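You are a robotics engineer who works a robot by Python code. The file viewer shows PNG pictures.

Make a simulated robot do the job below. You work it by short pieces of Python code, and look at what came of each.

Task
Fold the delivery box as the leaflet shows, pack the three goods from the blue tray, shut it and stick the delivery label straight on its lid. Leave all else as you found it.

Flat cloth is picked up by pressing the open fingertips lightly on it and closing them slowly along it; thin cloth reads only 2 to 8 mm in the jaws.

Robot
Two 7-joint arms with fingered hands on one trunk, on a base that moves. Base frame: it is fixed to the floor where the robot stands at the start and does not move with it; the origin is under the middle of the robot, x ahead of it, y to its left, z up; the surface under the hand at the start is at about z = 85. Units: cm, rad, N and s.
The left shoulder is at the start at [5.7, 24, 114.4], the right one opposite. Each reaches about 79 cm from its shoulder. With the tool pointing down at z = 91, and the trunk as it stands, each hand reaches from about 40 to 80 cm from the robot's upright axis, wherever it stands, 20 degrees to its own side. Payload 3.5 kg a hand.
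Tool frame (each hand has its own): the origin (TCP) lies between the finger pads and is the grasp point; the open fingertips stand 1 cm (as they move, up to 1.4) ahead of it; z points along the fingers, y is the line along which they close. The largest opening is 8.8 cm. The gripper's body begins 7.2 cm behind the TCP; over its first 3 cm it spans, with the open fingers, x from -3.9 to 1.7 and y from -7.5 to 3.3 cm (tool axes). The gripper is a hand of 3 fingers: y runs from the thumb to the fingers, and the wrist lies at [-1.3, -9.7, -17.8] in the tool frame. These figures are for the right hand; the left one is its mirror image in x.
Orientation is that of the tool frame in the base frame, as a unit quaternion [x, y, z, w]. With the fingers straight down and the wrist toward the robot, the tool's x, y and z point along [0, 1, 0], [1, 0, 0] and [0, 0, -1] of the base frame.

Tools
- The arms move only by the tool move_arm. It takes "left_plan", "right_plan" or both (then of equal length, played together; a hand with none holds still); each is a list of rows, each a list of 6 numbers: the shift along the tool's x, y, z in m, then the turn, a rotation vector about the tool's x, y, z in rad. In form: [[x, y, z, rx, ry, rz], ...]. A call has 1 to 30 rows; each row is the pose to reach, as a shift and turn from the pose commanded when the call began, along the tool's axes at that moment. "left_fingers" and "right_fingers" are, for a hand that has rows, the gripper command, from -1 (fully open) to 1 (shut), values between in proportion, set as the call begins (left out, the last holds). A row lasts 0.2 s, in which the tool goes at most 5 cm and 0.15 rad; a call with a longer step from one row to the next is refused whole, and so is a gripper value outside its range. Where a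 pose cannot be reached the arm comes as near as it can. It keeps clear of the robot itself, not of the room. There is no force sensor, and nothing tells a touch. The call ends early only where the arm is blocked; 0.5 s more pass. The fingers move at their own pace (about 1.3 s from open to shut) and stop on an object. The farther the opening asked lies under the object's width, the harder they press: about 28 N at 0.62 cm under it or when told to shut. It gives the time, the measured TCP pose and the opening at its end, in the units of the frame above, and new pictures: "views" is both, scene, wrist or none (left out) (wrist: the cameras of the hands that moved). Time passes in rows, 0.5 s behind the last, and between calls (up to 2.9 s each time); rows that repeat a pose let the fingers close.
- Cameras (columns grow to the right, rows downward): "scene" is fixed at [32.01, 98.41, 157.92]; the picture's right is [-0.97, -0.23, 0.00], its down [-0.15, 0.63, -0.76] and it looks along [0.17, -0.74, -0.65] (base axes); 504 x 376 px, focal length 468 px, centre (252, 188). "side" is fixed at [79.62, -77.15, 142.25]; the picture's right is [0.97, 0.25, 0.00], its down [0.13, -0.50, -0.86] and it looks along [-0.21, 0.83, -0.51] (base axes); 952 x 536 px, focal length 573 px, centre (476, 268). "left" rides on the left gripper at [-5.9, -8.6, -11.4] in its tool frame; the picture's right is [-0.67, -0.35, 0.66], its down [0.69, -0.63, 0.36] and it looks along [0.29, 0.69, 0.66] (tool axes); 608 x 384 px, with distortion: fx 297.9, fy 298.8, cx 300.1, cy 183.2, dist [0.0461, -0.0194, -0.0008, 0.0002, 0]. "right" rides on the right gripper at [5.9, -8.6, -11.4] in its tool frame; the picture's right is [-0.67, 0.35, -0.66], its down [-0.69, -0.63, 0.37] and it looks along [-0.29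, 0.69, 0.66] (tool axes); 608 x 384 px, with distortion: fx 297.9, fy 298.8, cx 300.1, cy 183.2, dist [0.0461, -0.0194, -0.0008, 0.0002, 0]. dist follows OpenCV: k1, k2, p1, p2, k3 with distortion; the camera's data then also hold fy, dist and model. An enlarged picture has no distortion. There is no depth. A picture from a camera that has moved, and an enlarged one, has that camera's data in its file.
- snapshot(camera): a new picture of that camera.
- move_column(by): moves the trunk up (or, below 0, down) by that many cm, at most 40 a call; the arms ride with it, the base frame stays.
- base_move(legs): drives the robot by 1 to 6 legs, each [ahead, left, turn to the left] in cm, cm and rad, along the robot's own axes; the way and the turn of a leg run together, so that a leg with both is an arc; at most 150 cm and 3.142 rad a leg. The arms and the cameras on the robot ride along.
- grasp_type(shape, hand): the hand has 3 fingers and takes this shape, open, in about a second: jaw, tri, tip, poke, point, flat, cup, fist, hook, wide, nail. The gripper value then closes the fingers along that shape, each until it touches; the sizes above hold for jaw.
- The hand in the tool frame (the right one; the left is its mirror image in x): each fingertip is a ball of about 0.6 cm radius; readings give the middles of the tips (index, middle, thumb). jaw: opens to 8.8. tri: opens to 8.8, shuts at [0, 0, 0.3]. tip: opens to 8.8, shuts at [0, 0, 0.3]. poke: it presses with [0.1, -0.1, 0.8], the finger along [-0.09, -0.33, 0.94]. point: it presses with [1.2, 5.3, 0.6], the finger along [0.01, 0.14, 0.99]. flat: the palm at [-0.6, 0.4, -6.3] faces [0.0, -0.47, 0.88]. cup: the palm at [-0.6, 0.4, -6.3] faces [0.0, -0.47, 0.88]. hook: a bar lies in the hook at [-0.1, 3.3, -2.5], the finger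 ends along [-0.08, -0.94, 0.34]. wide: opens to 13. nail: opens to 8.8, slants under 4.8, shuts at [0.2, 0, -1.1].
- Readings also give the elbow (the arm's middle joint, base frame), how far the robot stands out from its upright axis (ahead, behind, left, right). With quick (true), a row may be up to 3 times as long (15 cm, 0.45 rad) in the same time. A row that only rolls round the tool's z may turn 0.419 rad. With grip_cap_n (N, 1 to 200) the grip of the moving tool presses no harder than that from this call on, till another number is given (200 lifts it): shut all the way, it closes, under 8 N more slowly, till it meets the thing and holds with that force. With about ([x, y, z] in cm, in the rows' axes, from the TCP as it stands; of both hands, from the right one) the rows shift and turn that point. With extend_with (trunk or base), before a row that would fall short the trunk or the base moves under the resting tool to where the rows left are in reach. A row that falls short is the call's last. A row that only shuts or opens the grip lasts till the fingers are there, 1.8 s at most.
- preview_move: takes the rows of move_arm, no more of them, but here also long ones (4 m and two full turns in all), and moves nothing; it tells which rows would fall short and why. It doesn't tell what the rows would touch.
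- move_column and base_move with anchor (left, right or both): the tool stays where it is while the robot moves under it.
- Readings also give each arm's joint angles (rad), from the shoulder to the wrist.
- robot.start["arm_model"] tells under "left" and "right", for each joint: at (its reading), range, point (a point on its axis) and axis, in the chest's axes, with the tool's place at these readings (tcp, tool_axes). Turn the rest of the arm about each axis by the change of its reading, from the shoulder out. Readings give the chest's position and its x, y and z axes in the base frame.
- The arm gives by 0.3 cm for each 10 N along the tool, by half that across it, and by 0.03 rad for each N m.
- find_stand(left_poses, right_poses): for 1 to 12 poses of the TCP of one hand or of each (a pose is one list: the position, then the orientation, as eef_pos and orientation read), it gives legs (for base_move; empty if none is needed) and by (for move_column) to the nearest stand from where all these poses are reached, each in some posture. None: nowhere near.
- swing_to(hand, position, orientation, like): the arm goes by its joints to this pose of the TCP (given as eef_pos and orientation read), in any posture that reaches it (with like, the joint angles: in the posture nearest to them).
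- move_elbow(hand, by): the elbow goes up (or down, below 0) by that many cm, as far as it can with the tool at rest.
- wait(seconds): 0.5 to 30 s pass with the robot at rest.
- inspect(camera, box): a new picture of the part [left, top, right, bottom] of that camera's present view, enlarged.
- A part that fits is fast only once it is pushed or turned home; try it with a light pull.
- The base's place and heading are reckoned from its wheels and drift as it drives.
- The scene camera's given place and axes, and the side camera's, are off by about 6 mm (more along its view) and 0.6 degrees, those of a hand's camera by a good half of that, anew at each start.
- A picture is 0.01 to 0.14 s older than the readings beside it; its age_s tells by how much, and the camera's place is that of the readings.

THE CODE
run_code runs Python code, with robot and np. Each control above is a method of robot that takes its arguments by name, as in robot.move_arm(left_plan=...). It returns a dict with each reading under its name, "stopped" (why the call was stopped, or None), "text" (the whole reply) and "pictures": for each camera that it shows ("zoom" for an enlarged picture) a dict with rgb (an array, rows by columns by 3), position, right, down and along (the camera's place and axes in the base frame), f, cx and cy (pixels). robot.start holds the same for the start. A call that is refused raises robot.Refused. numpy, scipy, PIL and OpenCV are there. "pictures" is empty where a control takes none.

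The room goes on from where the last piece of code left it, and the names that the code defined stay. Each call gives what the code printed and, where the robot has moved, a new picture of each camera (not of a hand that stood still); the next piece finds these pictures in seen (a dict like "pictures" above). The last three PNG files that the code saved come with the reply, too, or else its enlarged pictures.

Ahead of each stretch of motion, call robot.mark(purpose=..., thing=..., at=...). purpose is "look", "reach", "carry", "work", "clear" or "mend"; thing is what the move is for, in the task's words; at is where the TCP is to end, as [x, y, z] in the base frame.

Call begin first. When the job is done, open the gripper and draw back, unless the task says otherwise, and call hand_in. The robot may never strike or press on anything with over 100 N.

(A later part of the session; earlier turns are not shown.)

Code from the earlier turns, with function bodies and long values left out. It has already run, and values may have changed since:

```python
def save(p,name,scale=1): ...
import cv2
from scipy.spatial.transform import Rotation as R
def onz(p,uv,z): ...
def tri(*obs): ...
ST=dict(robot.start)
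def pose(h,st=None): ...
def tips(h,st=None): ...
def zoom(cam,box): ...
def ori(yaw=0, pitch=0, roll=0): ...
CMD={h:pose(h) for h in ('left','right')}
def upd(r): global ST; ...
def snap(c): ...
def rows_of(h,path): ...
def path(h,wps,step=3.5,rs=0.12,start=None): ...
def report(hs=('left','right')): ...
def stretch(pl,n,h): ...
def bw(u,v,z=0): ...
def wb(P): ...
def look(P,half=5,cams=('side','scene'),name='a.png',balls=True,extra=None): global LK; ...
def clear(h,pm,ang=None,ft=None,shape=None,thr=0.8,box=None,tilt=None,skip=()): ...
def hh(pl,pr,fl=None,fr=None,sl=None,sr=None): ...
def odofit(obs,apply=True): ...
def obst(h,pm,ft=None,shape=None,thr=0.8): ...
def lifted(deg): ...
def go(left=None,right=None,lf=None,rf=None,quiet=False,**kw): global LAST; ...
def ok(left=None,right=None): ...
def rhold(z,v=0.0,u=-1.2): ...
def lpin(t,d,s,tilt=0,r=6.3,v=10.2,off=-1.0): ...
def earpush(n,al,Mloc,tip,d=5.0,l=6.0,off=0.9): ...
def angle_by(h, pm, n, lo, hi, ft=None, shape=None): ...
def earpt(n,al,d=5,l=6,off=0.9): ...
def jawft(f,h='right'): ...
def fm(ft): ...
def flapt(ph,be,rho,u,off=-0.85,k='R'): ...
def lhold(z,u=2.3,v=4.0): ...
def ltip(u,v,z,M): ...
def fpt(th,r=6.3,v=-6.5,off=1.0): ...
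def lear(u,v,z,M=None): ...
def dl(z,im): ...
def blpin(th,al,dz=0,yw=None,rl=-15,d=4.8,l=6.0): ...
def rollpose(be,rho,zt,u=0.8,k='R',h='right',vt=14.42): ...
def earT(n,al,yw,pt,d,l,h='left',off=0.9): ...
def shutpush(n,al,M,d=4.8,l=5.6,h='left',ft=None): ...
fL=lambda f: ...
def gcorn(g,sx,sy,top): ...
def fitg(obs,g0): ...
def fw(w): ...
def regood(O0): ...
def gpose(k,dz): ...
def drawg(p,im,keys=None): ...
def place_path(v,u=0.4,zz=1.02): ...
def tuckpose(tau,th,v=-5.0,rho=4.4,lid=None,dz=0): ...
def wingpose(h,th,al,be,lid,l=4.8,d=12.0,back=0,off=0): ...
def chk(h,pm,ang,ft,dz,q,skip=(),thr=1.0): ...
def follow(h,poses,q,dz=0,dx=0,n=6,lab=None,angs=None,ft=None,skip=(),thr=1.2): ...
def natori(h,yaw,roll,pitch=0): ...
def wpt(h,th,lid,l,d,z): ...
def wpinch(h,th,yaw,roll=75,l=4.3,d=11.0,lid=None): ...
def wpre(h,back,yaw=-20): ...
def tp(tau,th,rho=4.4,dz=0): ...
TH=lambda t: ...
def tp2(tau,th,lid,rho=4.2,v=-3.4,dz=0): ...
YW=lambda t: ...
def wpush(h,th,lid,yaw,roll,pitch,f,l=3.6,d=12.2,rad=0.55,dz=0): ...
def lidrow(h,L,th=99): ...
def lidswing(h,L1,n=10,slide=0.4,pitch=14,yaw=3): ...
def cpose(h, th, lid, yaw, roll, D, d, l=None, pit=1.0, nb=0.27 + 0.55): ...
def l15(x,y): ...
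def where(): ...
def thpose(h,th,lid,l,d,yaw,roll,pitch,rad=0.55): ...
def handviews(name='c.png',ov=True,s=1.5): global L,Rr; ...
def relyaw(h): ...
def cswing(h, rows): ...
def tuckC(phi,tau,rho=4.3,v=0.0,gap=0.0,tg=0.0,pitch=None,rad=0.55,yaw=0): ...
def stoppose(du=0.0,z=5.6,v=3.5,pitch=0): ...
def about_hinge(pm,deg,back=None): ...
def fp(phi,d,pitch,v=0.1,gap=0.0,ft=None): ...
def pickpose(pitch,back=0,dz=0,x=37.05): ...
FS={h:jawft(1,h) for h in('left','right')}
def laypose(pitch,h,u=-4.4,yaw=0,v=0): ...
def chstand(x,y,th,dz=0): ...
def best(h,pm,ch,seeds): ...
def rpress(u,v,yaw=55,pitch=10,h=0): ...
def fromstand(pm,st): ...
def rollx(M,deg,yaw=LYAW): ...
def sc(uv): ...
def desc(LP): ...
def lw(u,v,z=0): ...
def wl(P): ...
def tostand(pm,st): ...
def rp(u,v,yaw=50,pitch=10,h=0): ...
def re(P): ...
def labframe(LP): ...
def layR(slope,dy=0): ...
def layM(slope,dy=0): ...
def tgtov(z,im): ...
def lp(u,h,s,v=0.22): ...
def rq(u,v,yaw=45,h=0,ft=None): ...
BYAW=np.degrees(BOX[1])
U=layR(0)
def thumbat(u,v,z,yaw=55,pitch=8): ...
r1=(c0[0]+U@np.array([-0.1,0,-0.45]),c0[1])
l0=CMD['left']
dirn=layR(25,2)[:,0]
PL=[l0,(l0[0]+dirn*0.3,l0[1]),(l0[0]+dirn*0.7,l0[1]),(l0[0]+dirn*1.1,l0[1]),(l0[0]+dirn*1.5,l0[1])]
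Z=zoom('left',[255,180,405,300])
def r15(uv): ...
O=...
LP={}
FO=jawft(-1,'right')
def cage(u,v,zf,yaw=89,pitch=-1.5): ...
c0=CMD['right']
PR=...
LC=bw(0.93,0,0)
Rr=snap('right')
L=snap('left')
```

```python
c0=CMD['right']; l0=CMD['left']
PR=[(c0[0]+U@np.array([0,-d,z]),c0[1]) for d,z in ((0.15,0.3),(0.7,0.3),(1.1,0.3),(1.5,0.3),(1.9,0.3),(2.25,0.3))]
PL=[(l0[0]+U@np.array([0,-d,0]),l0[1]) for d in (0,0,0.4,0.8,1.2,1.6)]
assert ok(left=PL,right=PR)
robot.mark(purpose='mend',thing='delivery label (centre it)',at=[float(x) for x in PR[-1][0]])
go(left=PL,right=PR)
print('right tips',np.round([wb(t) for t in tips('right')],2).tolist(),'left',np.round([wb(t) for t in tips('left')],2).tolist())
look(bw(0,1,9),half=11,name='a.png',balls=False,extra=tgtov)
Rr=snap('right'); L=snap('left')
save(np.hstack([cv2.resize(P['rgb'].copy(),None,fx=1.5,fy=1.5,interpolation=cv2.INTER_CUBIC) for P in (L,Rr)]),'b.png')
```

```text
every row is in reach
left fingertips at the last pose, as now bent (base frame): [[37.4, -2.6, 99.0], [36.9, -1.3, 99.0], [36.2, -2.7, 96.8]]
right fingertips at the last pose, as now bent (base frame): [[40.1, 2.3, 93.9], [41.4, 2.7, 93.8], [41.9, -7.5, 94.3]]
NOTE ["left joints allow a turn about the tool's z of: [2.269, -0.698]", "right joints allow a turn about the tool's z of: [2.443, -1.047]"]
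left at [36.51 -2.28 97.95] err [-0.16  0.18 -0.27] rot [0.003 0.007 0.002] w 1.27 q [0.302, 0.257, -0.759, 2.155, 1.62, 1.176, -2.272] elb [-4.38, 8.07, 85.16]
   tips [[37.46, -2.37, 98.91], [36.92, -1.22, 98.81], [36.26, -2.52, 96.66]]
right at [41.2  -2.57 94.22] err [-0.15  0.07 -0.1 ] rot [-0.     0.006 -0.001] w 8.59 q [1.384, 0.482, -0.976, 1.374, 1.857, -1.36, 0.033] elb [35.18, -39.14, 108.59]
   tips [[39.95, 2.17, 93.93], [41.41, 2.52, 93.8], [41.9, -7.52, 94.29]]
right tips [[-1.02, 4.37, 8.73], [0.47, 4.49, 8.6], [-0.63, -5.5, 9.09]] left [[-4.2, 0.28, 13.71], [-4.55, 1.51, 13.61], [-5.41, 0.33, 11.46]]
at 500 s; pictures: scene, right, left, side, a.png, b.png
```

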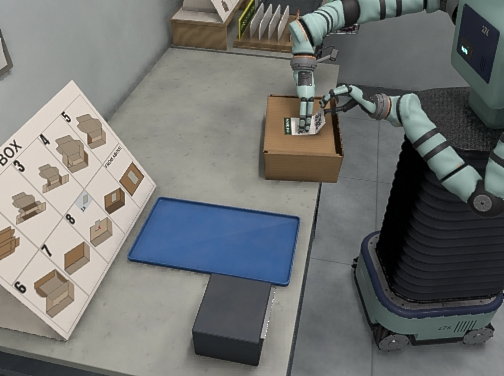

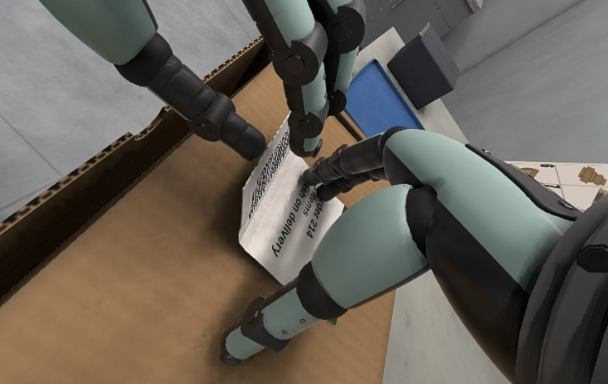

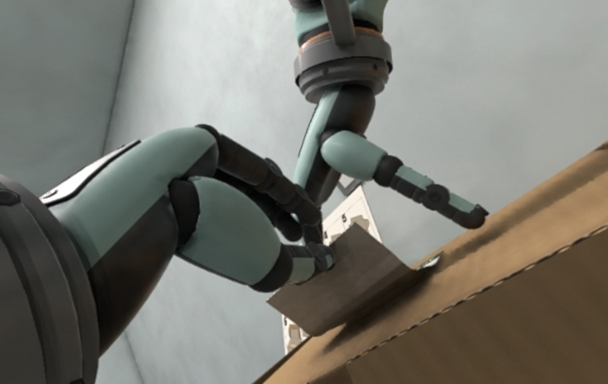

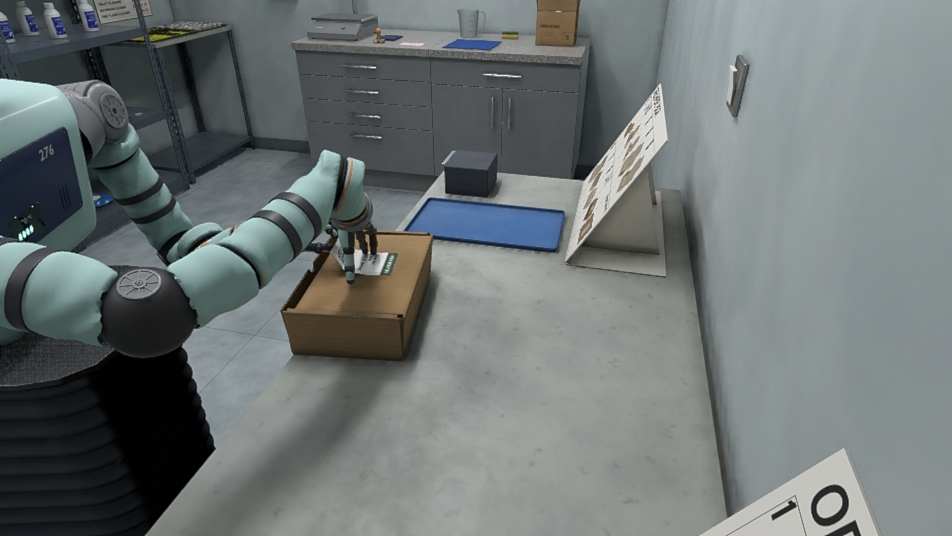

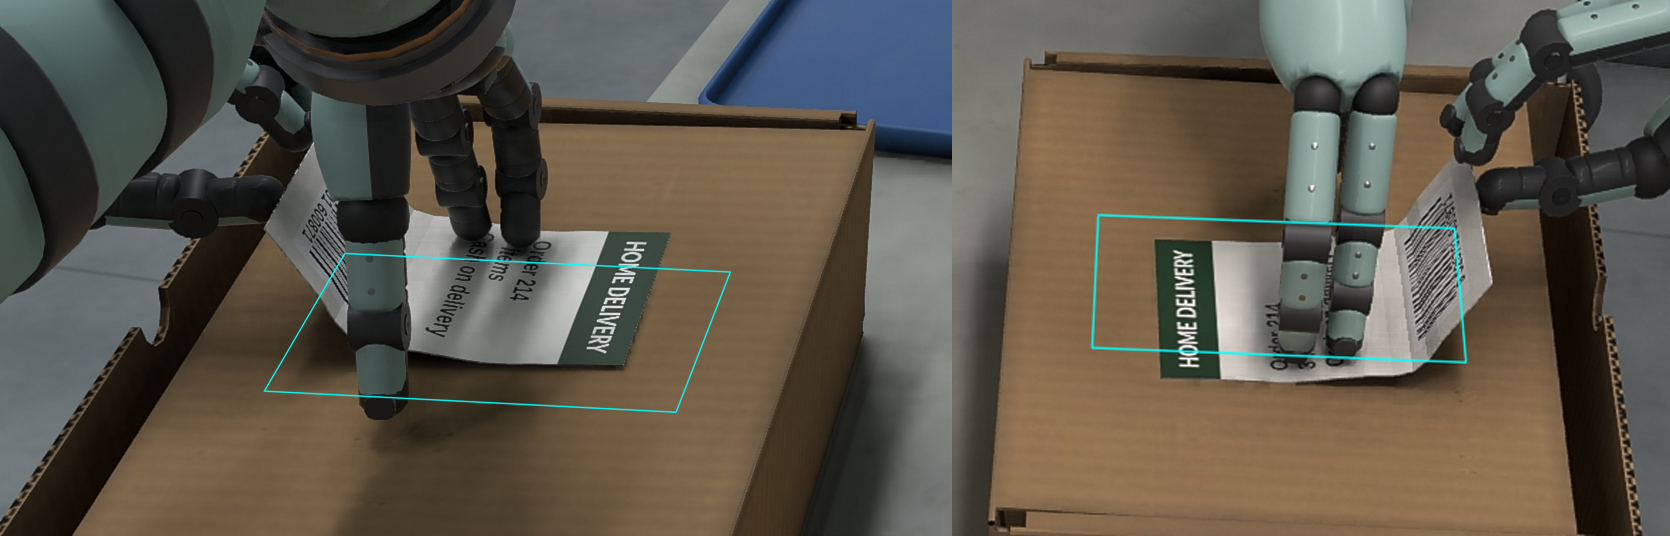

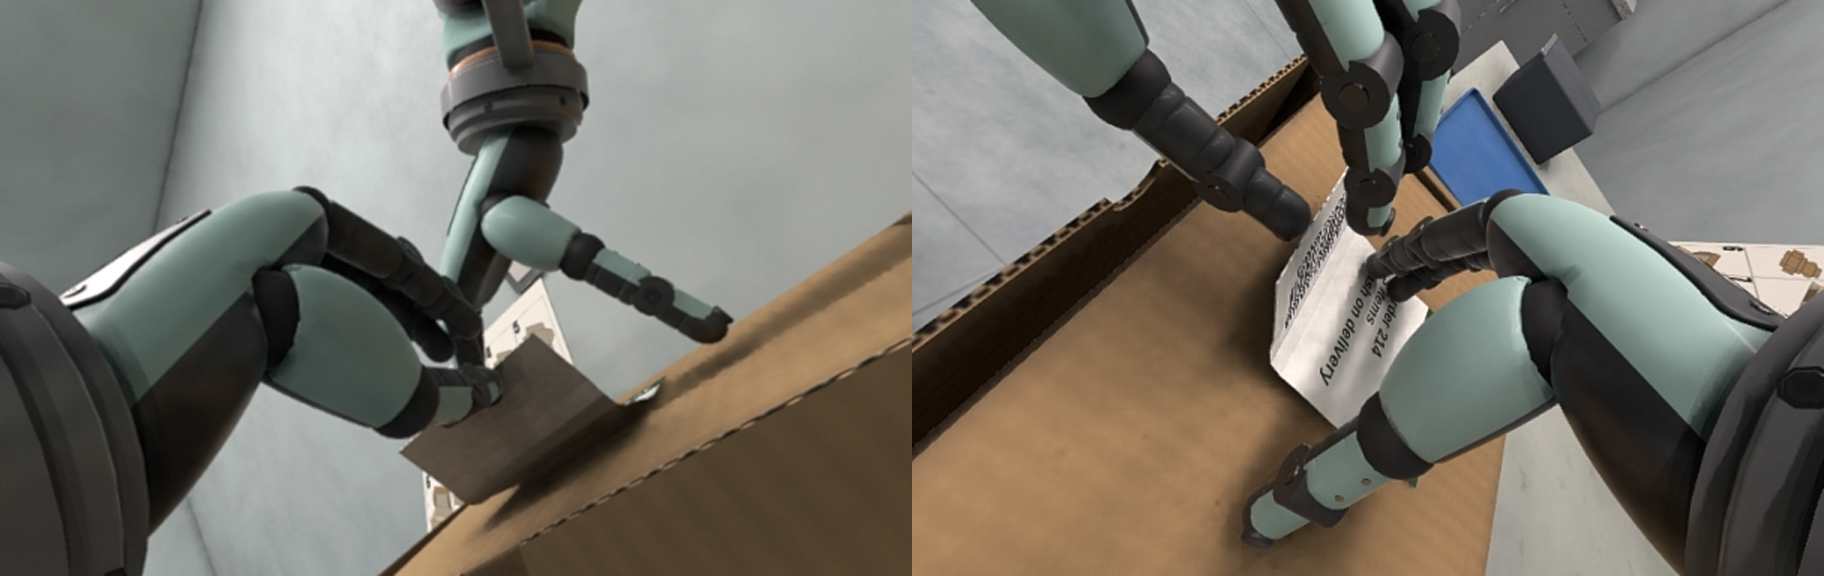

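```python
def l15(uv): return (uv[0]/1.5,uv[1]/1.5)
O={'nR':[(LK['side'],(265,228)),(LK['scene'],sc((1455,157))),(Rr,r15((1274,288))),(L,l15((534,333)))],
   'nL':[(LK['scene'],sc((1491,283))),(L,l15((399,453)))],
   'h1R':[(LK['scene'],sc((1401,225))),(Rr,r15((1270,359))),(L,l15((619,404)))],
   'h1L':[(LK['scene'],sc((1414,372))),(L,l15((468,503)))],
   'fR':[(LK['side'],(623,366)),(LK['scene'],sc((1155,240)))],'fL':[(LK['side'],(670,233)),(LK['scene'],sc((1161,378)))]}
LP={}
for k,o in O.items():
    X,r=tri(*o); LP[k]=X; print(k,np.round(wb(X),2),r)
Ml=CMD['left'][1]; print('tool axes in box frame',np.round(U.T@Ml,3))
FL=np.array(ST['left_fingertips']); print(FL)
def lthumb(u,v,z,dp):
    M=R.from_rotvec(U[:,1]*np.radians(dp)).as_matrix()@R.from_euler('z',-3*dp/16,degrees=True).as_matrix()@Ml
    return (bw(u,v,z)-M@FL[2],M)
print('cmd thumb now',np.round(wb(CMD['left'][0]+Ml@FL[2]),2))
for dp in (10,16):
    pm=lthumb(-5.05,1.7,9.4,dp); print(dp,np.round(U.T@pm[1],2).tolist(),hh(pm,CMD['right'],FL,FO),hh(pm,cage(3.2,1.7,93.6),FL,FO),clear('left',pm,ft=FL,thr=1.5)); ok(left=[pm])
```

```text
nR [-4.53 -2.01 11.57] [0.29 0.27 0.16 0.09]
nL [-5.09  5.21 11.39] [0.02 0.02]
h1R [-2.8  -2.14  8.62] [0.16 0.17 0.14]
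h1L [-3.03  5.49  8.42] [0.08 0.08]
fR [ 4.8  -2.02  7.9 ] [0.01 0.01]
fL [4.51 5.58 7.82] [0.01 0.01]
tool axes in box frame [[-0.173  0.388  0.905]
 [ 0.983  0.132  0.131]
 [-0.069  0.912 -0.404]]
[[-0.46  1.21  0.41]
 [ 0.81  1.14  0.3 ]
 [-0.06 -1.31  0.24]]
cmd thumb now [-5.27  0.12 11.73]
10 [[-0.15, 0.54, 0.83], [0.99, 0.12, 0.1], [-0.04, 0.83, -0.56]] f0/palm 1.9 f0/palm 5.2 th-lid 1.5, tip2-lid 1.2
every row is in reach
left fingertips at the last pose, as now bent (base frame): [[37.8, -1.0, 96.5], [37.3, 0.3, 96.5], [36.2, -1.1, 94.5]]
16 [[-0.14, 0.63, 0.76], [0.99, 0.11, 0.08], [-0.03, 0.77, -0.64]] f0/palm 1.3 f0/palm 4.8 tip2-lid 1.2
every row is in reach
left fingertips at the last pose, as now bent (base frame): [[38.0, -1.0, 96.3], [37.5, 0.3, 96.3], [36.2, -1.1, 94.5]]
at 500 s; pictures: scene, side
```

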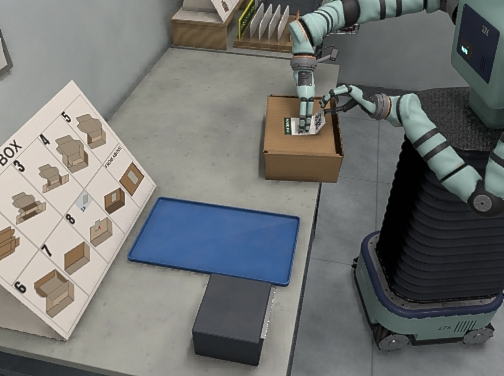

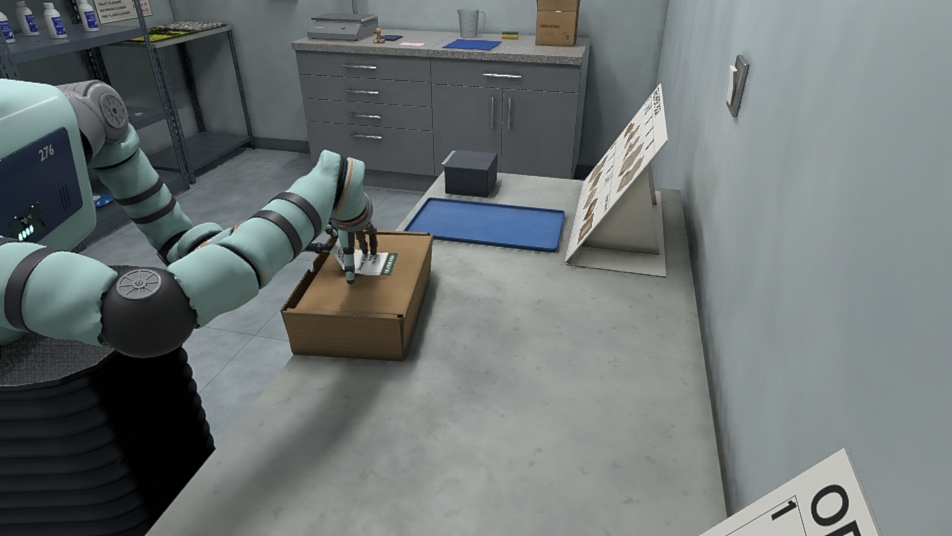

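```python
c0=CMD['right']
hold=cage(6.1,1.2,94.15,89,-0.5)
PR=[(c0[0]+[0,0,0.9],c0[1]),cage(1.5,-0.2,95.3),cage(3.5,0.5,95.2),cage(5.3,1.0,94.9),cage(6.0,1.2,94.5)]+[hold]*4
e=np.array([0.12,-0.1,0.2])
TP=[(-5.39,0.22,11.53,0),(-5.39,0.22,11.53,0),(-5.0,0.4,11.5,1),(-4.65,0.7,11.35,3),(-4.55,1.0,10.8,6),(-4.6,1.3,10.2,9),(-4.8,1.55,9.7,12),(-5.0,1.65,9.35,15),(-5.05,1.65,9.25,16)]
PL=[lthumb(*(np.array(t[:3])+e),t[3]) for t in TP]
print([hh(a,b,FL,FO) for a,b in zip(PL,PR)])
assert ok(left=PL,right=PR)
robot.mark(purpose='mend',thing='delivery label (take it again)',at=[float(x) for x in PL[-1][0]])
go(left=PL,right=PR)
print('right tips',np.round([wb(t) for t in tips('right')],2).tolist(),'left',np.round([wb(t) for t in tips('left')],2).tolist())
look(bw(0,1,9),half=11,name='a.png',balls=False,extra=tgtov)
Rr=snap('right'); L=snap('left')
save(np.hstack([cv2.resize(P['rgb'].copy(),None,fx=1.5,fy=1.5,interpolation=cv2.INTER_CUBIC) for P in (L,Rr)]),'b.png')
```

```text
['f0/palm 2.1', 'f0/palm 4.0', 'f0/palm 5.5', 'tip0/palm 6.7', 'f0/palm 7.2', 'f0/palm 7.2', 'f0/palm 7.4', 'f0/palm 7.5', 'f0/palm 7.5']
every row is in reach
left fingertips at the last pose, as now bent (base frame): [[38.1, -1.1, 96.3], [37.6, 0.2, 96.4], [36.3, -1.2, 94.5]]
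right fingertips at the last pose, as now bent (base frame): [[46.2, 5.1, 94.1], [47.6, 5.4, 94.0], [48.1, -4.7, 94.3]]
NOTE ["left joints allow a turn about the tool's z of: [1.047, -0.698]", "right joints allow a turn about the tool's z of: [2.269, -0.349]"]
left at [36.99 -0.97 95.53] err [-0.14 -0.02 -0.28] rot [0.003 0.003 0.004] w 1.27 q [0.358, 0.302, -0.682, 2.231, 2.007, 1.342, -2.601] elb [-2.56, 9.87, 86.4]
   tips [[38.16, -1.07, 96.21], [37.66, 0.11, 96.19], [36.39, -1.25, 94.37]]
right at [47.35  0.25 94.43] err [-0.13  0.09 -0.  ] rot [-0.001  0.003 -0.001] w 8.59 q [1.477, 0.309, -0.902, 0.897, 1.943, -1.398, -0.269] elb [34.59, -33.11, 109.92]
   tips [[46.11, 4.99, 94.21], [47.56, 5.35, 94.09], [48.05, -4.7, 94.42]]
right tips [[5.5, 6.19, 9.01], [6.99, 6.31, 8.89], [5.89, -3.69, 9.22]] left [[-3.3, 1.46, 11.01], [-3.61, 2.7, 10.99], [-5.08, 1.56, 9.17]]
at 502 s; pictures: scene, right, left, side, a.png, b.png
```

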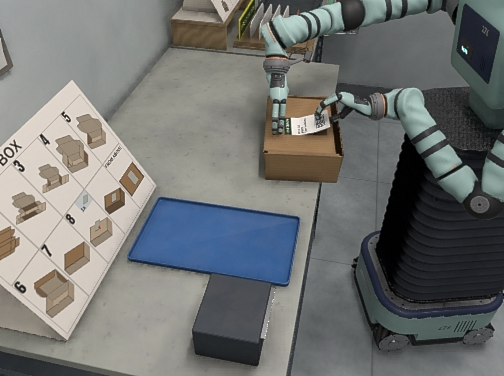

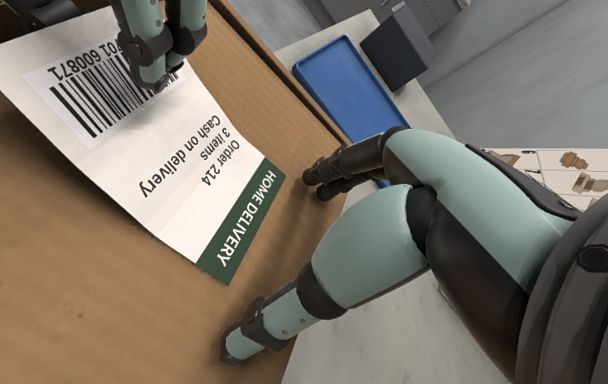

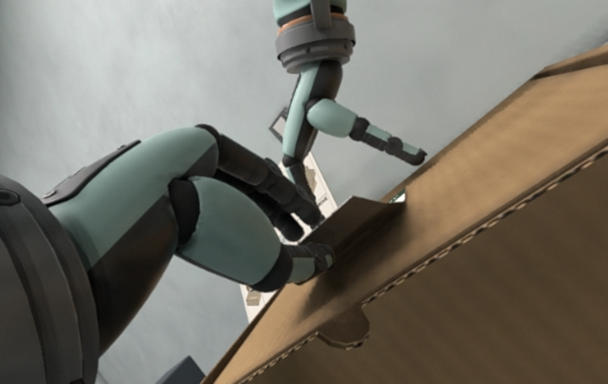

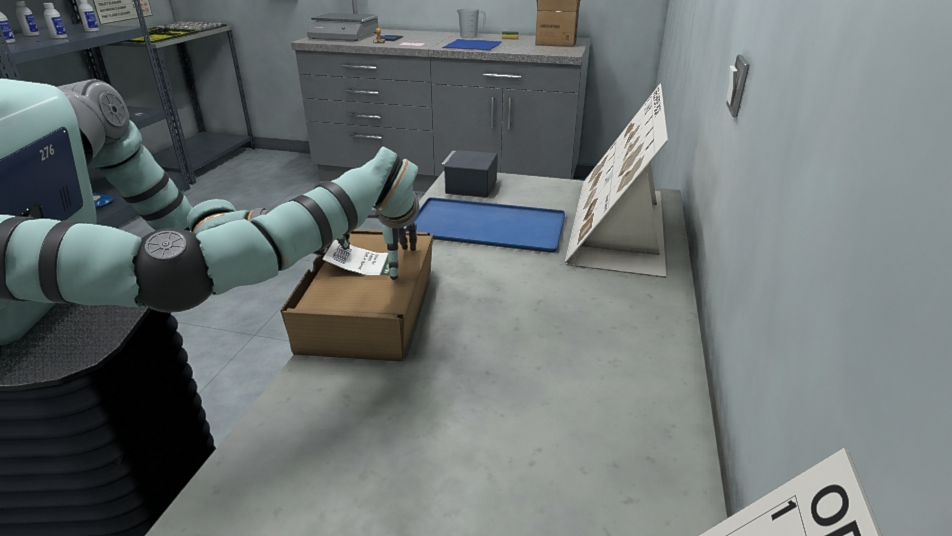

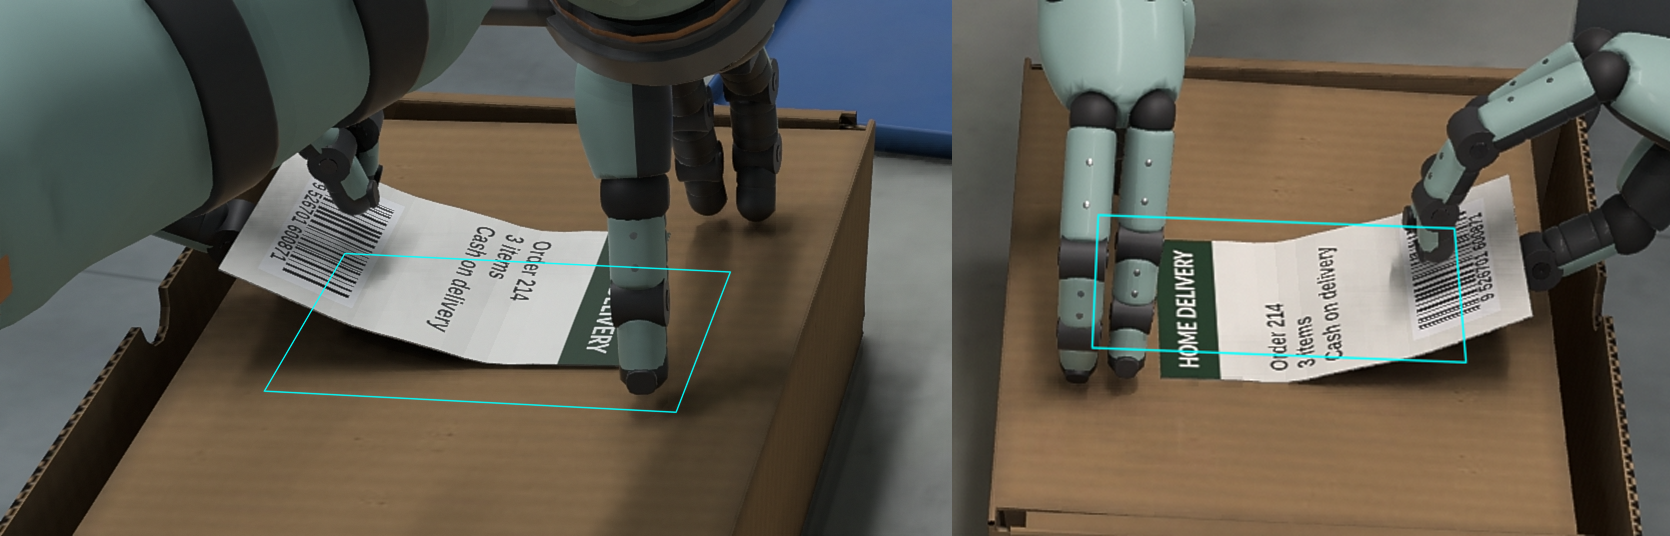

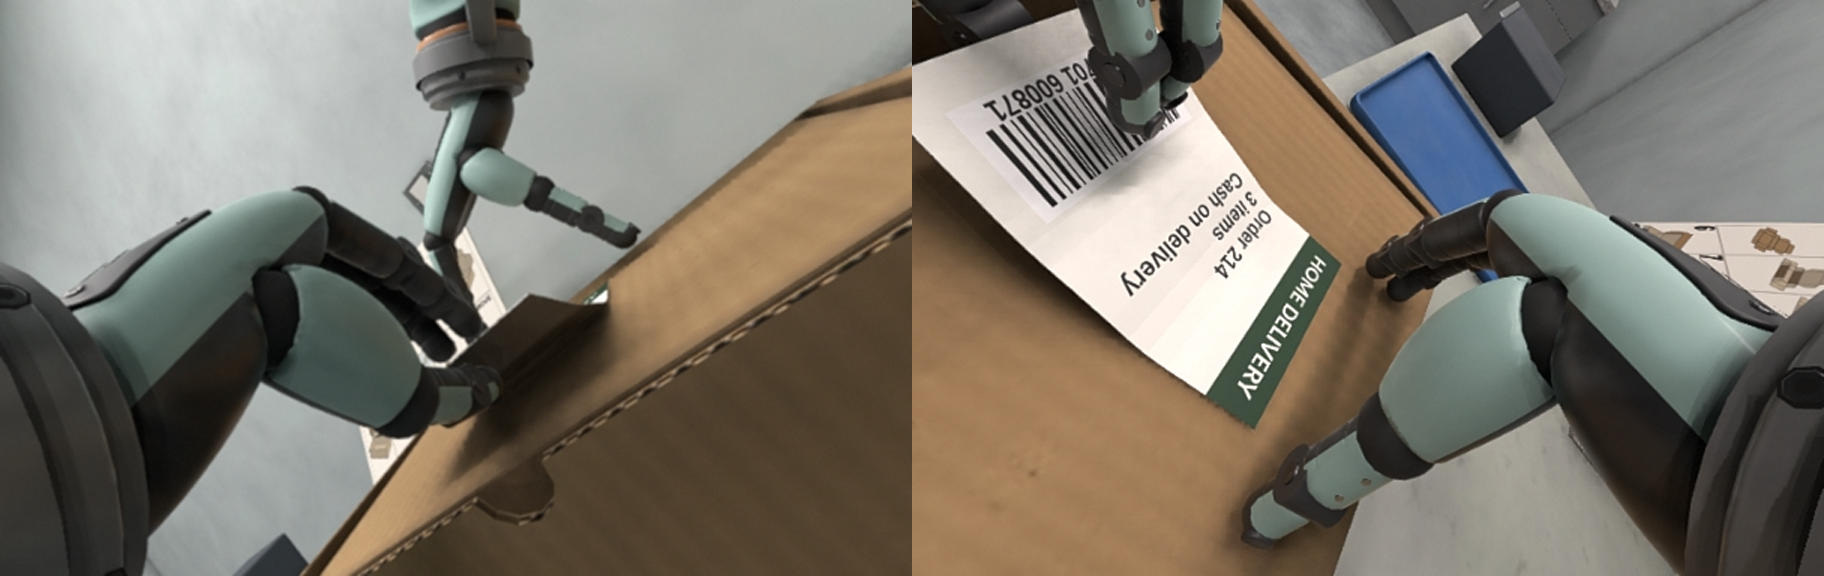

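```python
r1=(CMD['right'][0]+[0,0,-0.42],CMD['right'][1]); l1=CMD['left']
robot.mark(purpose='mend',thing='delivery label (pinch again)',at=[float(x) for x in l1[0]])
t0=ST['t']
r=robot.move_arm(left_plan=[[0]*6]*5,right_plan=rows_of('right',[r1]*5),left_fingers=1,grip_cap_n=12); upd(r); CMD['right']=r1; report(); print(ST['t']-t0,ST['left_fingertips'])
look(bw(0,1,9),half=11,name='a.png',balls=False,extra=tgtov)
Rr=snap('right'); L=snap('left')
save(np.hstack([cv2.resize(P['rgb'].copy(),None,fx=1.5,fy=1.5,interpolation=cv2.INTER_CUBIC) for P in (L,Rr)]),'b.png')
```

```text
left at [37.03 -1.01 95.52] err [-0.1  -0.06 -0.29] rot [0.003 0.002 0.002] w 0.0 q [0.36, 0.302, -0.682, 2.229, 2.007, 1.34, -2.599] elb [-2.56, 9.87, 86.4]
   tips [[37.45, -1.34, 95.35], [37.21, -0.02, 95.56], [36.86, -1.14, 94.95]]
right at [47.36  0.34 93.95] err [-0.12  0.18 -0.06] rot [ 0.005  0.003 -0.001] w 8.58 q [1.468, 0.309, -0.901, 0.901, 1.936, -1.386, -0.276] elb [34.13, -33.21, 109.75]
   tips [[46.12, 5.08, 93.76], [47.57, 5.44, 93.64], [48.06, -4.61, 93.91]]
1.5 [[-0.43, 0.06, 0.35], [0.89, 0.34, 0.31], [-0.06, -0.57, 0.21]]
at 504 s; pictures: scene, right, left, side, a.png, b.png
```

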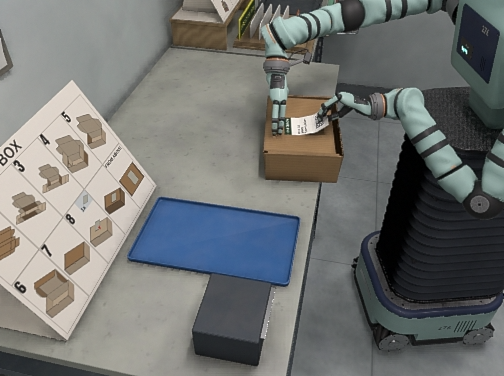

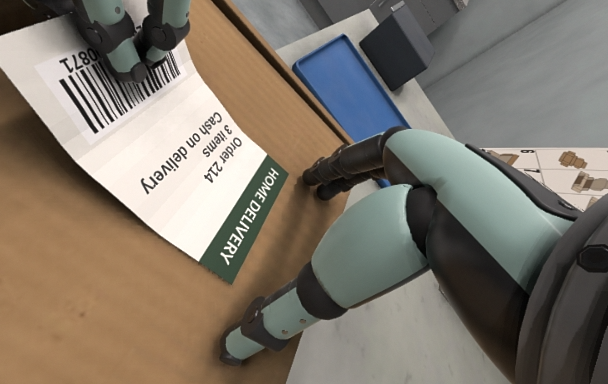

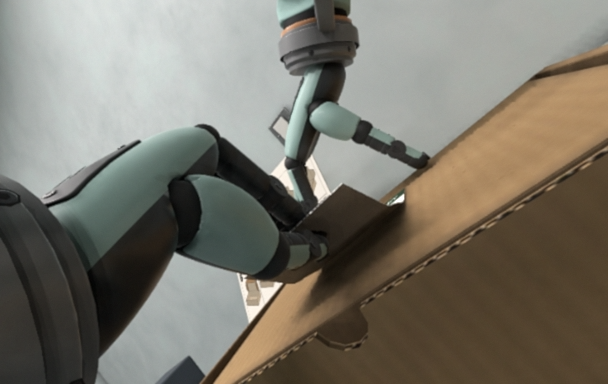

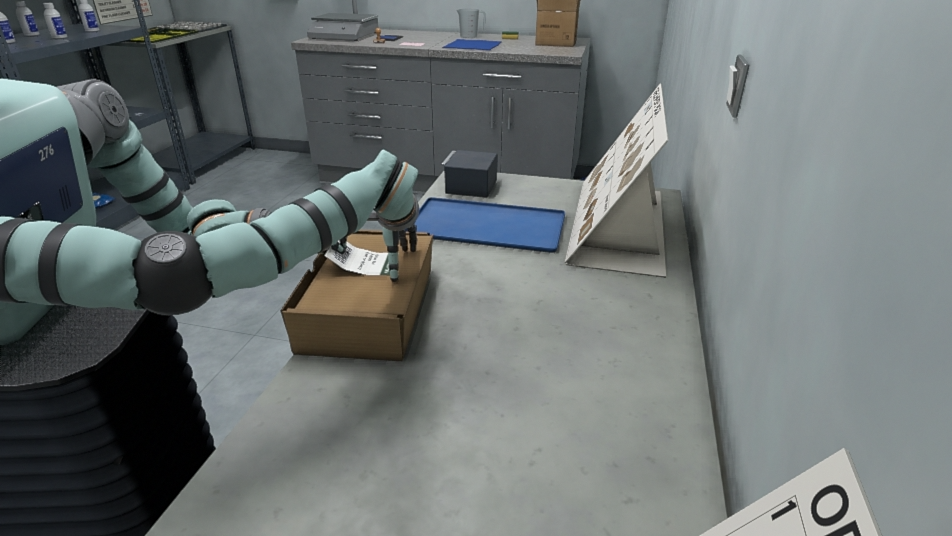

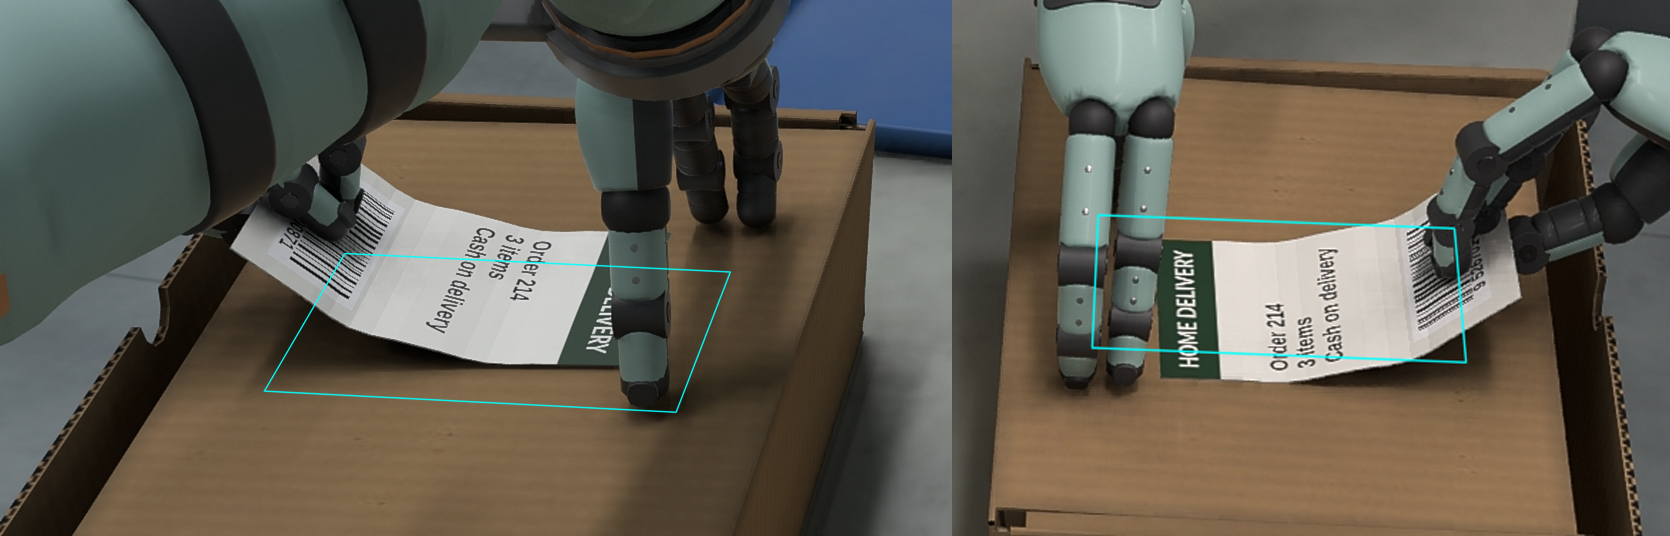

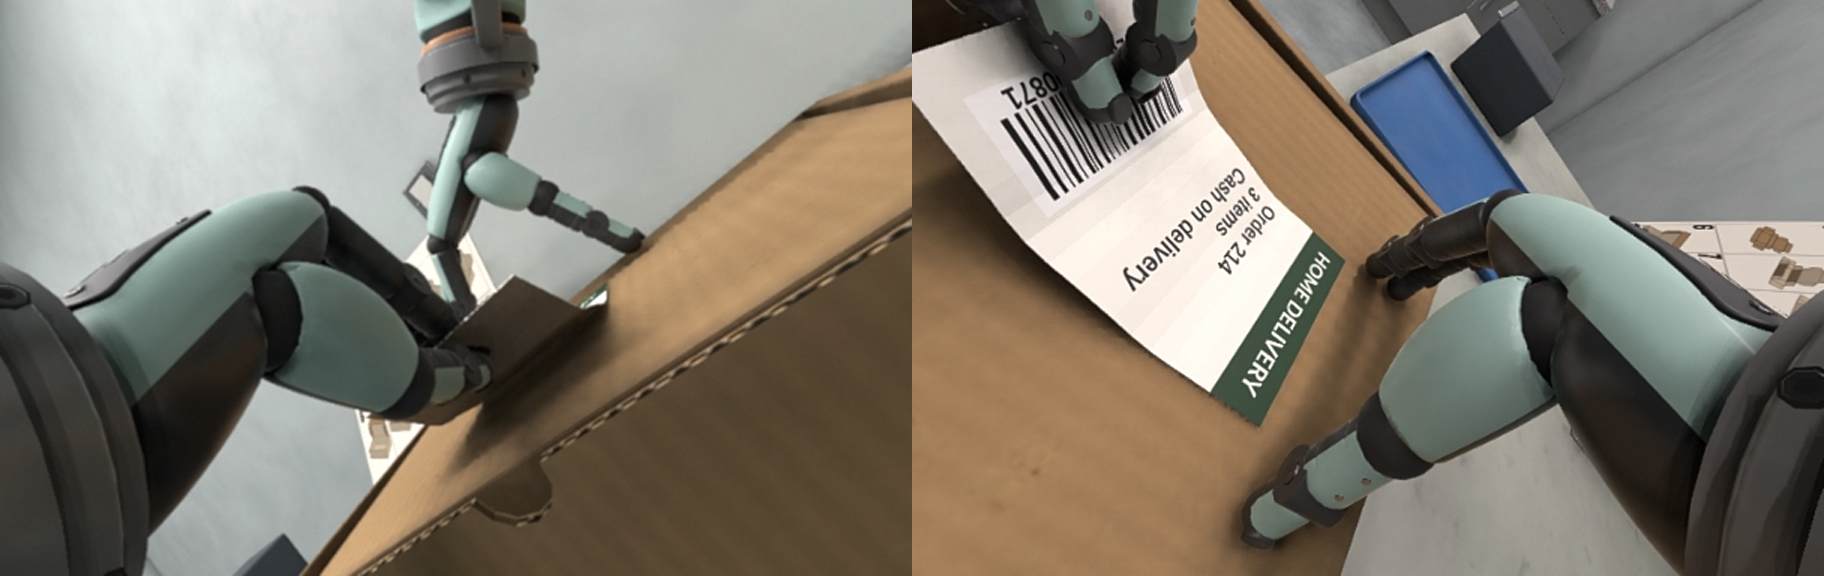

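```python
r1=(CMD['right'][0]+[0,0,-0.35],CMD['right'][1]); l0=CMD['left']
P0=wb(pose('left')[0]+l0[1][:,2]*0.3); print(np.round(P0,2))
h2=np.array([0.8,7.85]); Lr=np.hypot(*(P0[[0,2]]-h2)); print(Lr)
def pk(ang,ln): 
    a=np.radians(ang); q=h2+ln*np.array([-np.cos(a),np.sin(a)]); return (l0[0]+U@np.array([q[0]-P0[0],0,q[1]-P0[2]]),l0[1])
PL=[pk(26,Lr),pk(34,Lr),pk(42,Lr),pk(49,Lr+0.1),pk(53,Lr+0.5),pk(56,Lr+0.95)]
print([hh(a,r1,FS['left'],FO) for a in PL])
assert ok(left=PL,right=[r1])
robot.mark(purpose='mend',thing='delivery label (peel it off)',at=[float(x) for x in PL[-1][0]])
go(left=PL,right=[r1]*6); print(ST['left_fingertips'])
look(bw(0,1,10),half=11,name='a.png',balls=False,extra=tgtov)
Rr=snap('right'); L=snap('left')
save(np.hstack([cv2.resize(P['rgb'].copy(),None,fx=1.5,fy=1.5,interpolation=cv2.INTER_CUBIC) for P in (L,Rr)]),'b.png')
```

```text
[-4.18  1.72 10.13]
5.475803817637841
['f0/palm 7.5', 'f0/palm 7.1', 'f0/palm 6.5', 'f0/palm 6.0', 'f0/palm 5.9', 'f0/palm 5.8']
every row is in reach
left fingertips at the last pose, as now bent (base frame): [[38.7, -1.0, 98.6], [38.5, 0.2, 98.7], [38.1, -0.8, 98.1]]
right fingertips at the last pose, as now bent (base frame): [[46.2, 5.1, 93.3], [47.6, 5.4, 93.2], [48.1, -4.7, 93.5]]
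NOTE ["left joints allow a turn about the tool's z of: [0.873, -0.524]", "right joints allow a turn about the tool's z of: [2.269, -0.349]"]
left at [38.3  -0.69 98.71] err [-0.2   0.04 -0.15] rot [0.004 0.    0.004] w 0.0 q [0.449, 0.286, -0.637, 2.243, 2.066, 1.424, -2.704] elb [0.4, 9.88, 86.76]
   tips [[38.72, -1.0, 98.7], [38.46, 0.28, 98.73], [38.12, -0.7, 98.2]]
right at [47.31  0.24 94.01] err [-0.17  0.08  0.35] rot [ 0.015  0.002 -0.001] w 8.58 q [1.461, 0.311, -0.897, 0.906, 1.932, -1.375, -0.283] elb [34.64, -33.13, 109.64]
   tips [[46.07, 4.98, 93.87], [47.52, 5.34, 93.75], [48.01, -4.71, 93.92]]
[[-0.42, 0.18, 0.25], [0.88, 0.32, 0.31], [0.06, -0.5, 0.19]]
at 506 s; pictures: scene, left, side, a.png, b.png
```

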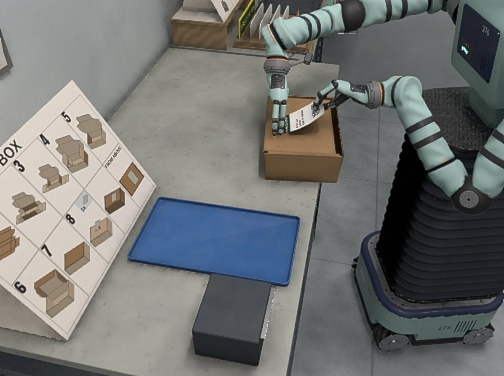

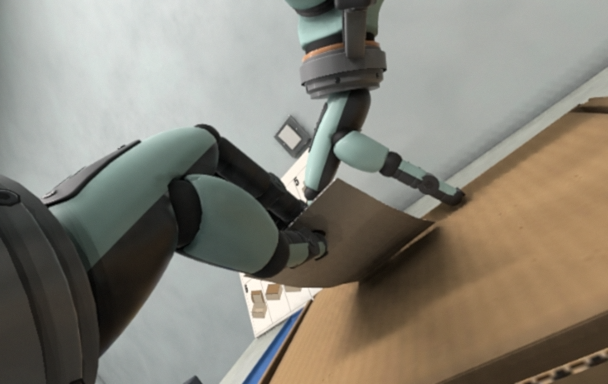

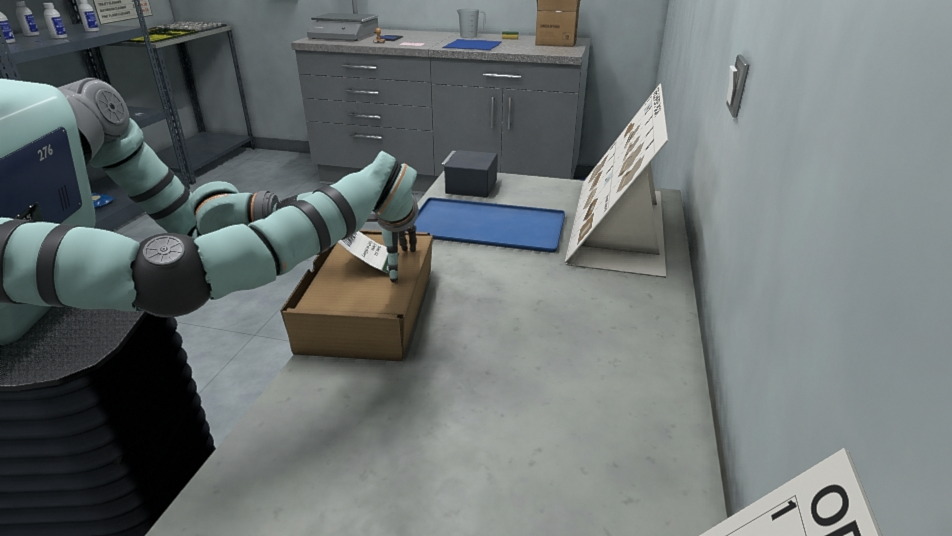

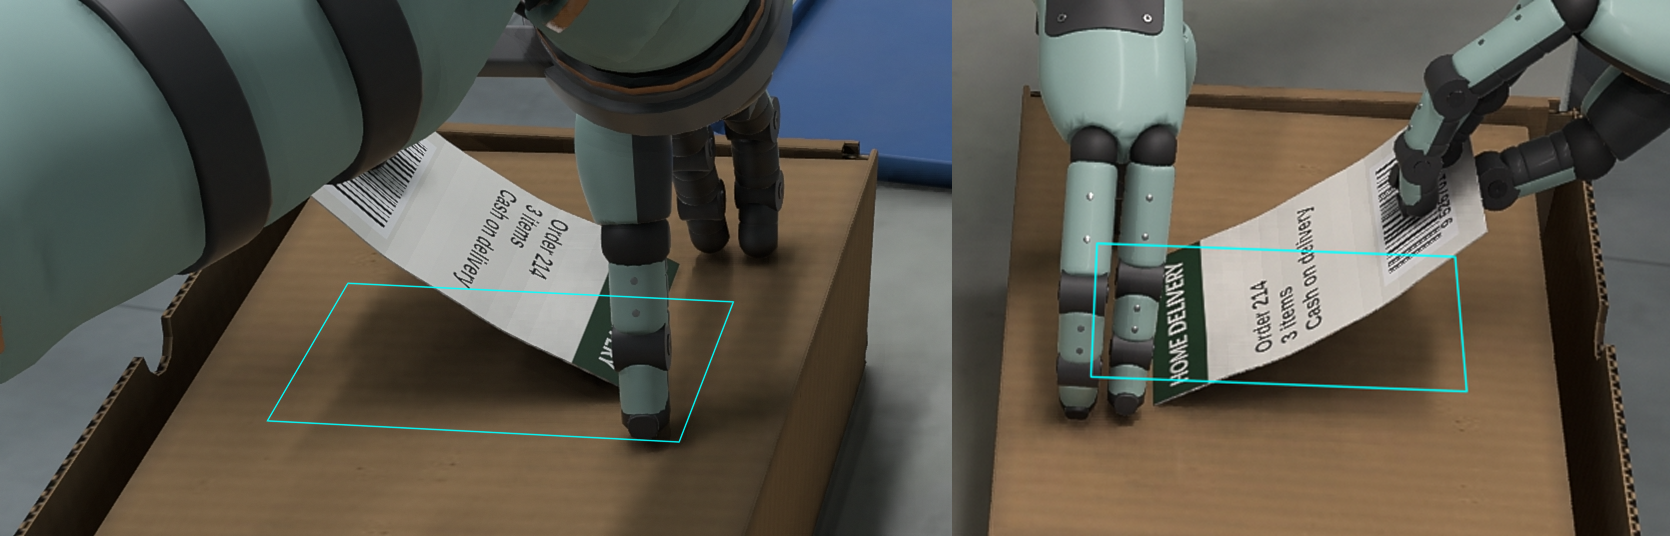

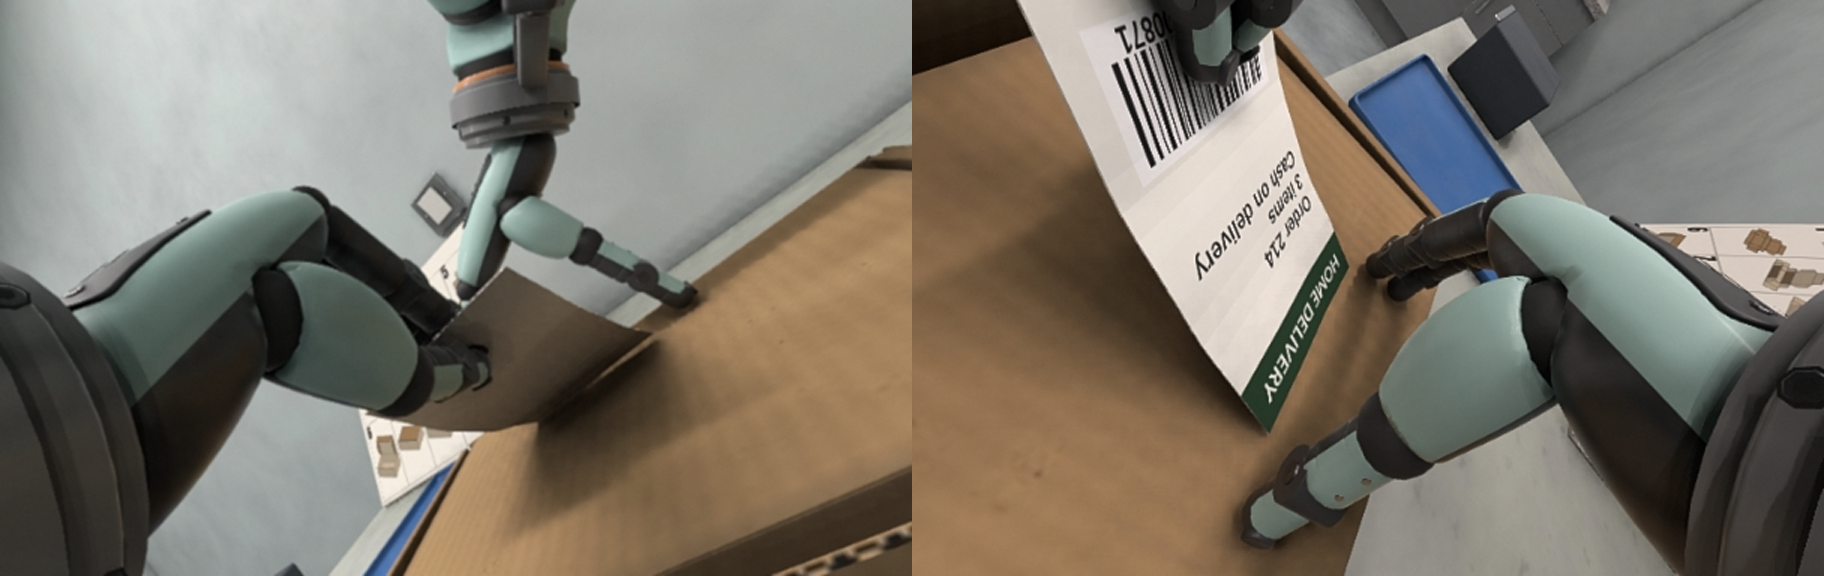

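```python
O={'nR':[(LK['side'],(309,195)),(L,l15((506,267)))],
   'nL':[(LK['scene'],sc((1487,232))),(L,l15((356,408)))],
   'hR':[(LK['side'],(384,254)),(Rr,r15((1119,211)))],
   'gR':[(LK['side'],(572,361)),(LK['scene'],sc((1201,240))),(Rr,r15((1240,396)))],'gL':[(LK['scene'],sc((1209,382))),(Rr,r15((1336,231)))],
   'fR':[(L,l15((651,333))),(Rr,r15((1268,434)))],'fL':[(LK['side'],(678,263)),(LK['scene'],sc((1154,405))),(Rr,r15((1349,264)))]}
LP={}
for k,o in O.items():
    X,r=tri(*o); LP[k]=X; print(k,np.round(wb(X),2),r)
y=LP['fL']-LP['fR']+LP['gL']-LP['gR']; y/=np.linalg.norm(y); x=LP['hR']-LP['nR']; print('len',np.linalg.norm(x),'sq',np.degrees(np.arcsin(x@y/np.linalg.norm(x)))); x=x-y*(x@y); x/=np.linalg.norm(x)
p,M=pose('left'); RL=M.T@np.c_[x,y,np.cross(x,y)]; print('slope',np.degrees(np.arcsin(x[2])),'y',U.T@y); print(np.round(RL,2))
hoff=(LP['hR']+y*3.81-p)@M@RL; print('hinge in label frame',hoff)
s=15; dr=np.radians(18); foff=hoff+7.62*np.array([np.cos(dr),0,-np.sin(dr)])
hover=(lw(5.71,0,1.8)-layR(s)@foff,layM(s)); print(np.round(wb(hover[0]),2),np.round(U.T@hover[1],2))
c0=CMD['right']; wait=rq(1.0,-9.5,55,5.5)
PR=[(c0[0]+[0,0,1.2],c0[1])]+path('right',[cage(6.4,-0.5,97,86),cage(5.5,-5,98.5,75),wait],step=2.6,rs=0.13,start=(c0[0]+[0,0,1.2],c0[1]))
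l0=CMD['left']; PL=[l0,l0]+path('left',[hover],step=0.7,rs=0.085)
print(len(PL),len(PR)); n=max(len(PL),len(PR))
print([hh(a,b,FS['left'],FO) for a,b in zip(stretch(PL,n,'left'),stretch(PR,n,'right'))]); print(ok(left=PL,right=PR))
```

```text
nR [-3.47 -1.81 14.2 ] [0.51 0.51]
nL [-4.54  5.65 14.53] [0.13 0.13]
hR [-1.47 -2.04 12.05] [0.04 0.04]
gR [ 3.41 -2.04  8.99] [0.04 0.04 0.06]
gL [3.17 5.56 8.8 ] [0.08 0.08]
fR [ 5.05 -1.77  8.2 ] [0.22 0.22]
fL [4.7 5.6 7.9] [0.08 0.01 0.08]
len 2.9426318131733753 sq -4.502635667817135
slope -47.26743080756576 y [-0.039  0.999 -0.033]
[[-0.07  0.99 -0.07]
 [-0.14  0.06  0.99]
 [ 0.99  0.08  0.13]]
hinge in label frame [ 2.169 -0.048  0.013]
[-1.85  0.05 14.15] [[-0.09  0.12  0.99]
 [ 0.99  0.06  0.08]
 [-0.05  0.99 -0.13]]
9 8
['f0/palm 6.0', 'f0/palm 6.3', 'f0/palm 6.8', 'f0/palm 7.1', 'tip0/f0 6.9', 'tip0/f0 6.4', 'tip0/f0 6.2', 'tip0/f0 6.5', 'tip0/f0 6.2']
every row is in reach
left fingertips at the last pose, as now bent (base frame): [[40.1, -2.5, 99.4], [39.8, -1.3, 99.5], [39.8, -2.1, 98.7]]
right fingertips at the last pose, as now bent (base frame): [[46.6, -6.3, 98.9], [47.9, -6.8, 98.8], [42.7, -15.4, 98.8]]
True
at 506 s; pictures: scene, side
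```

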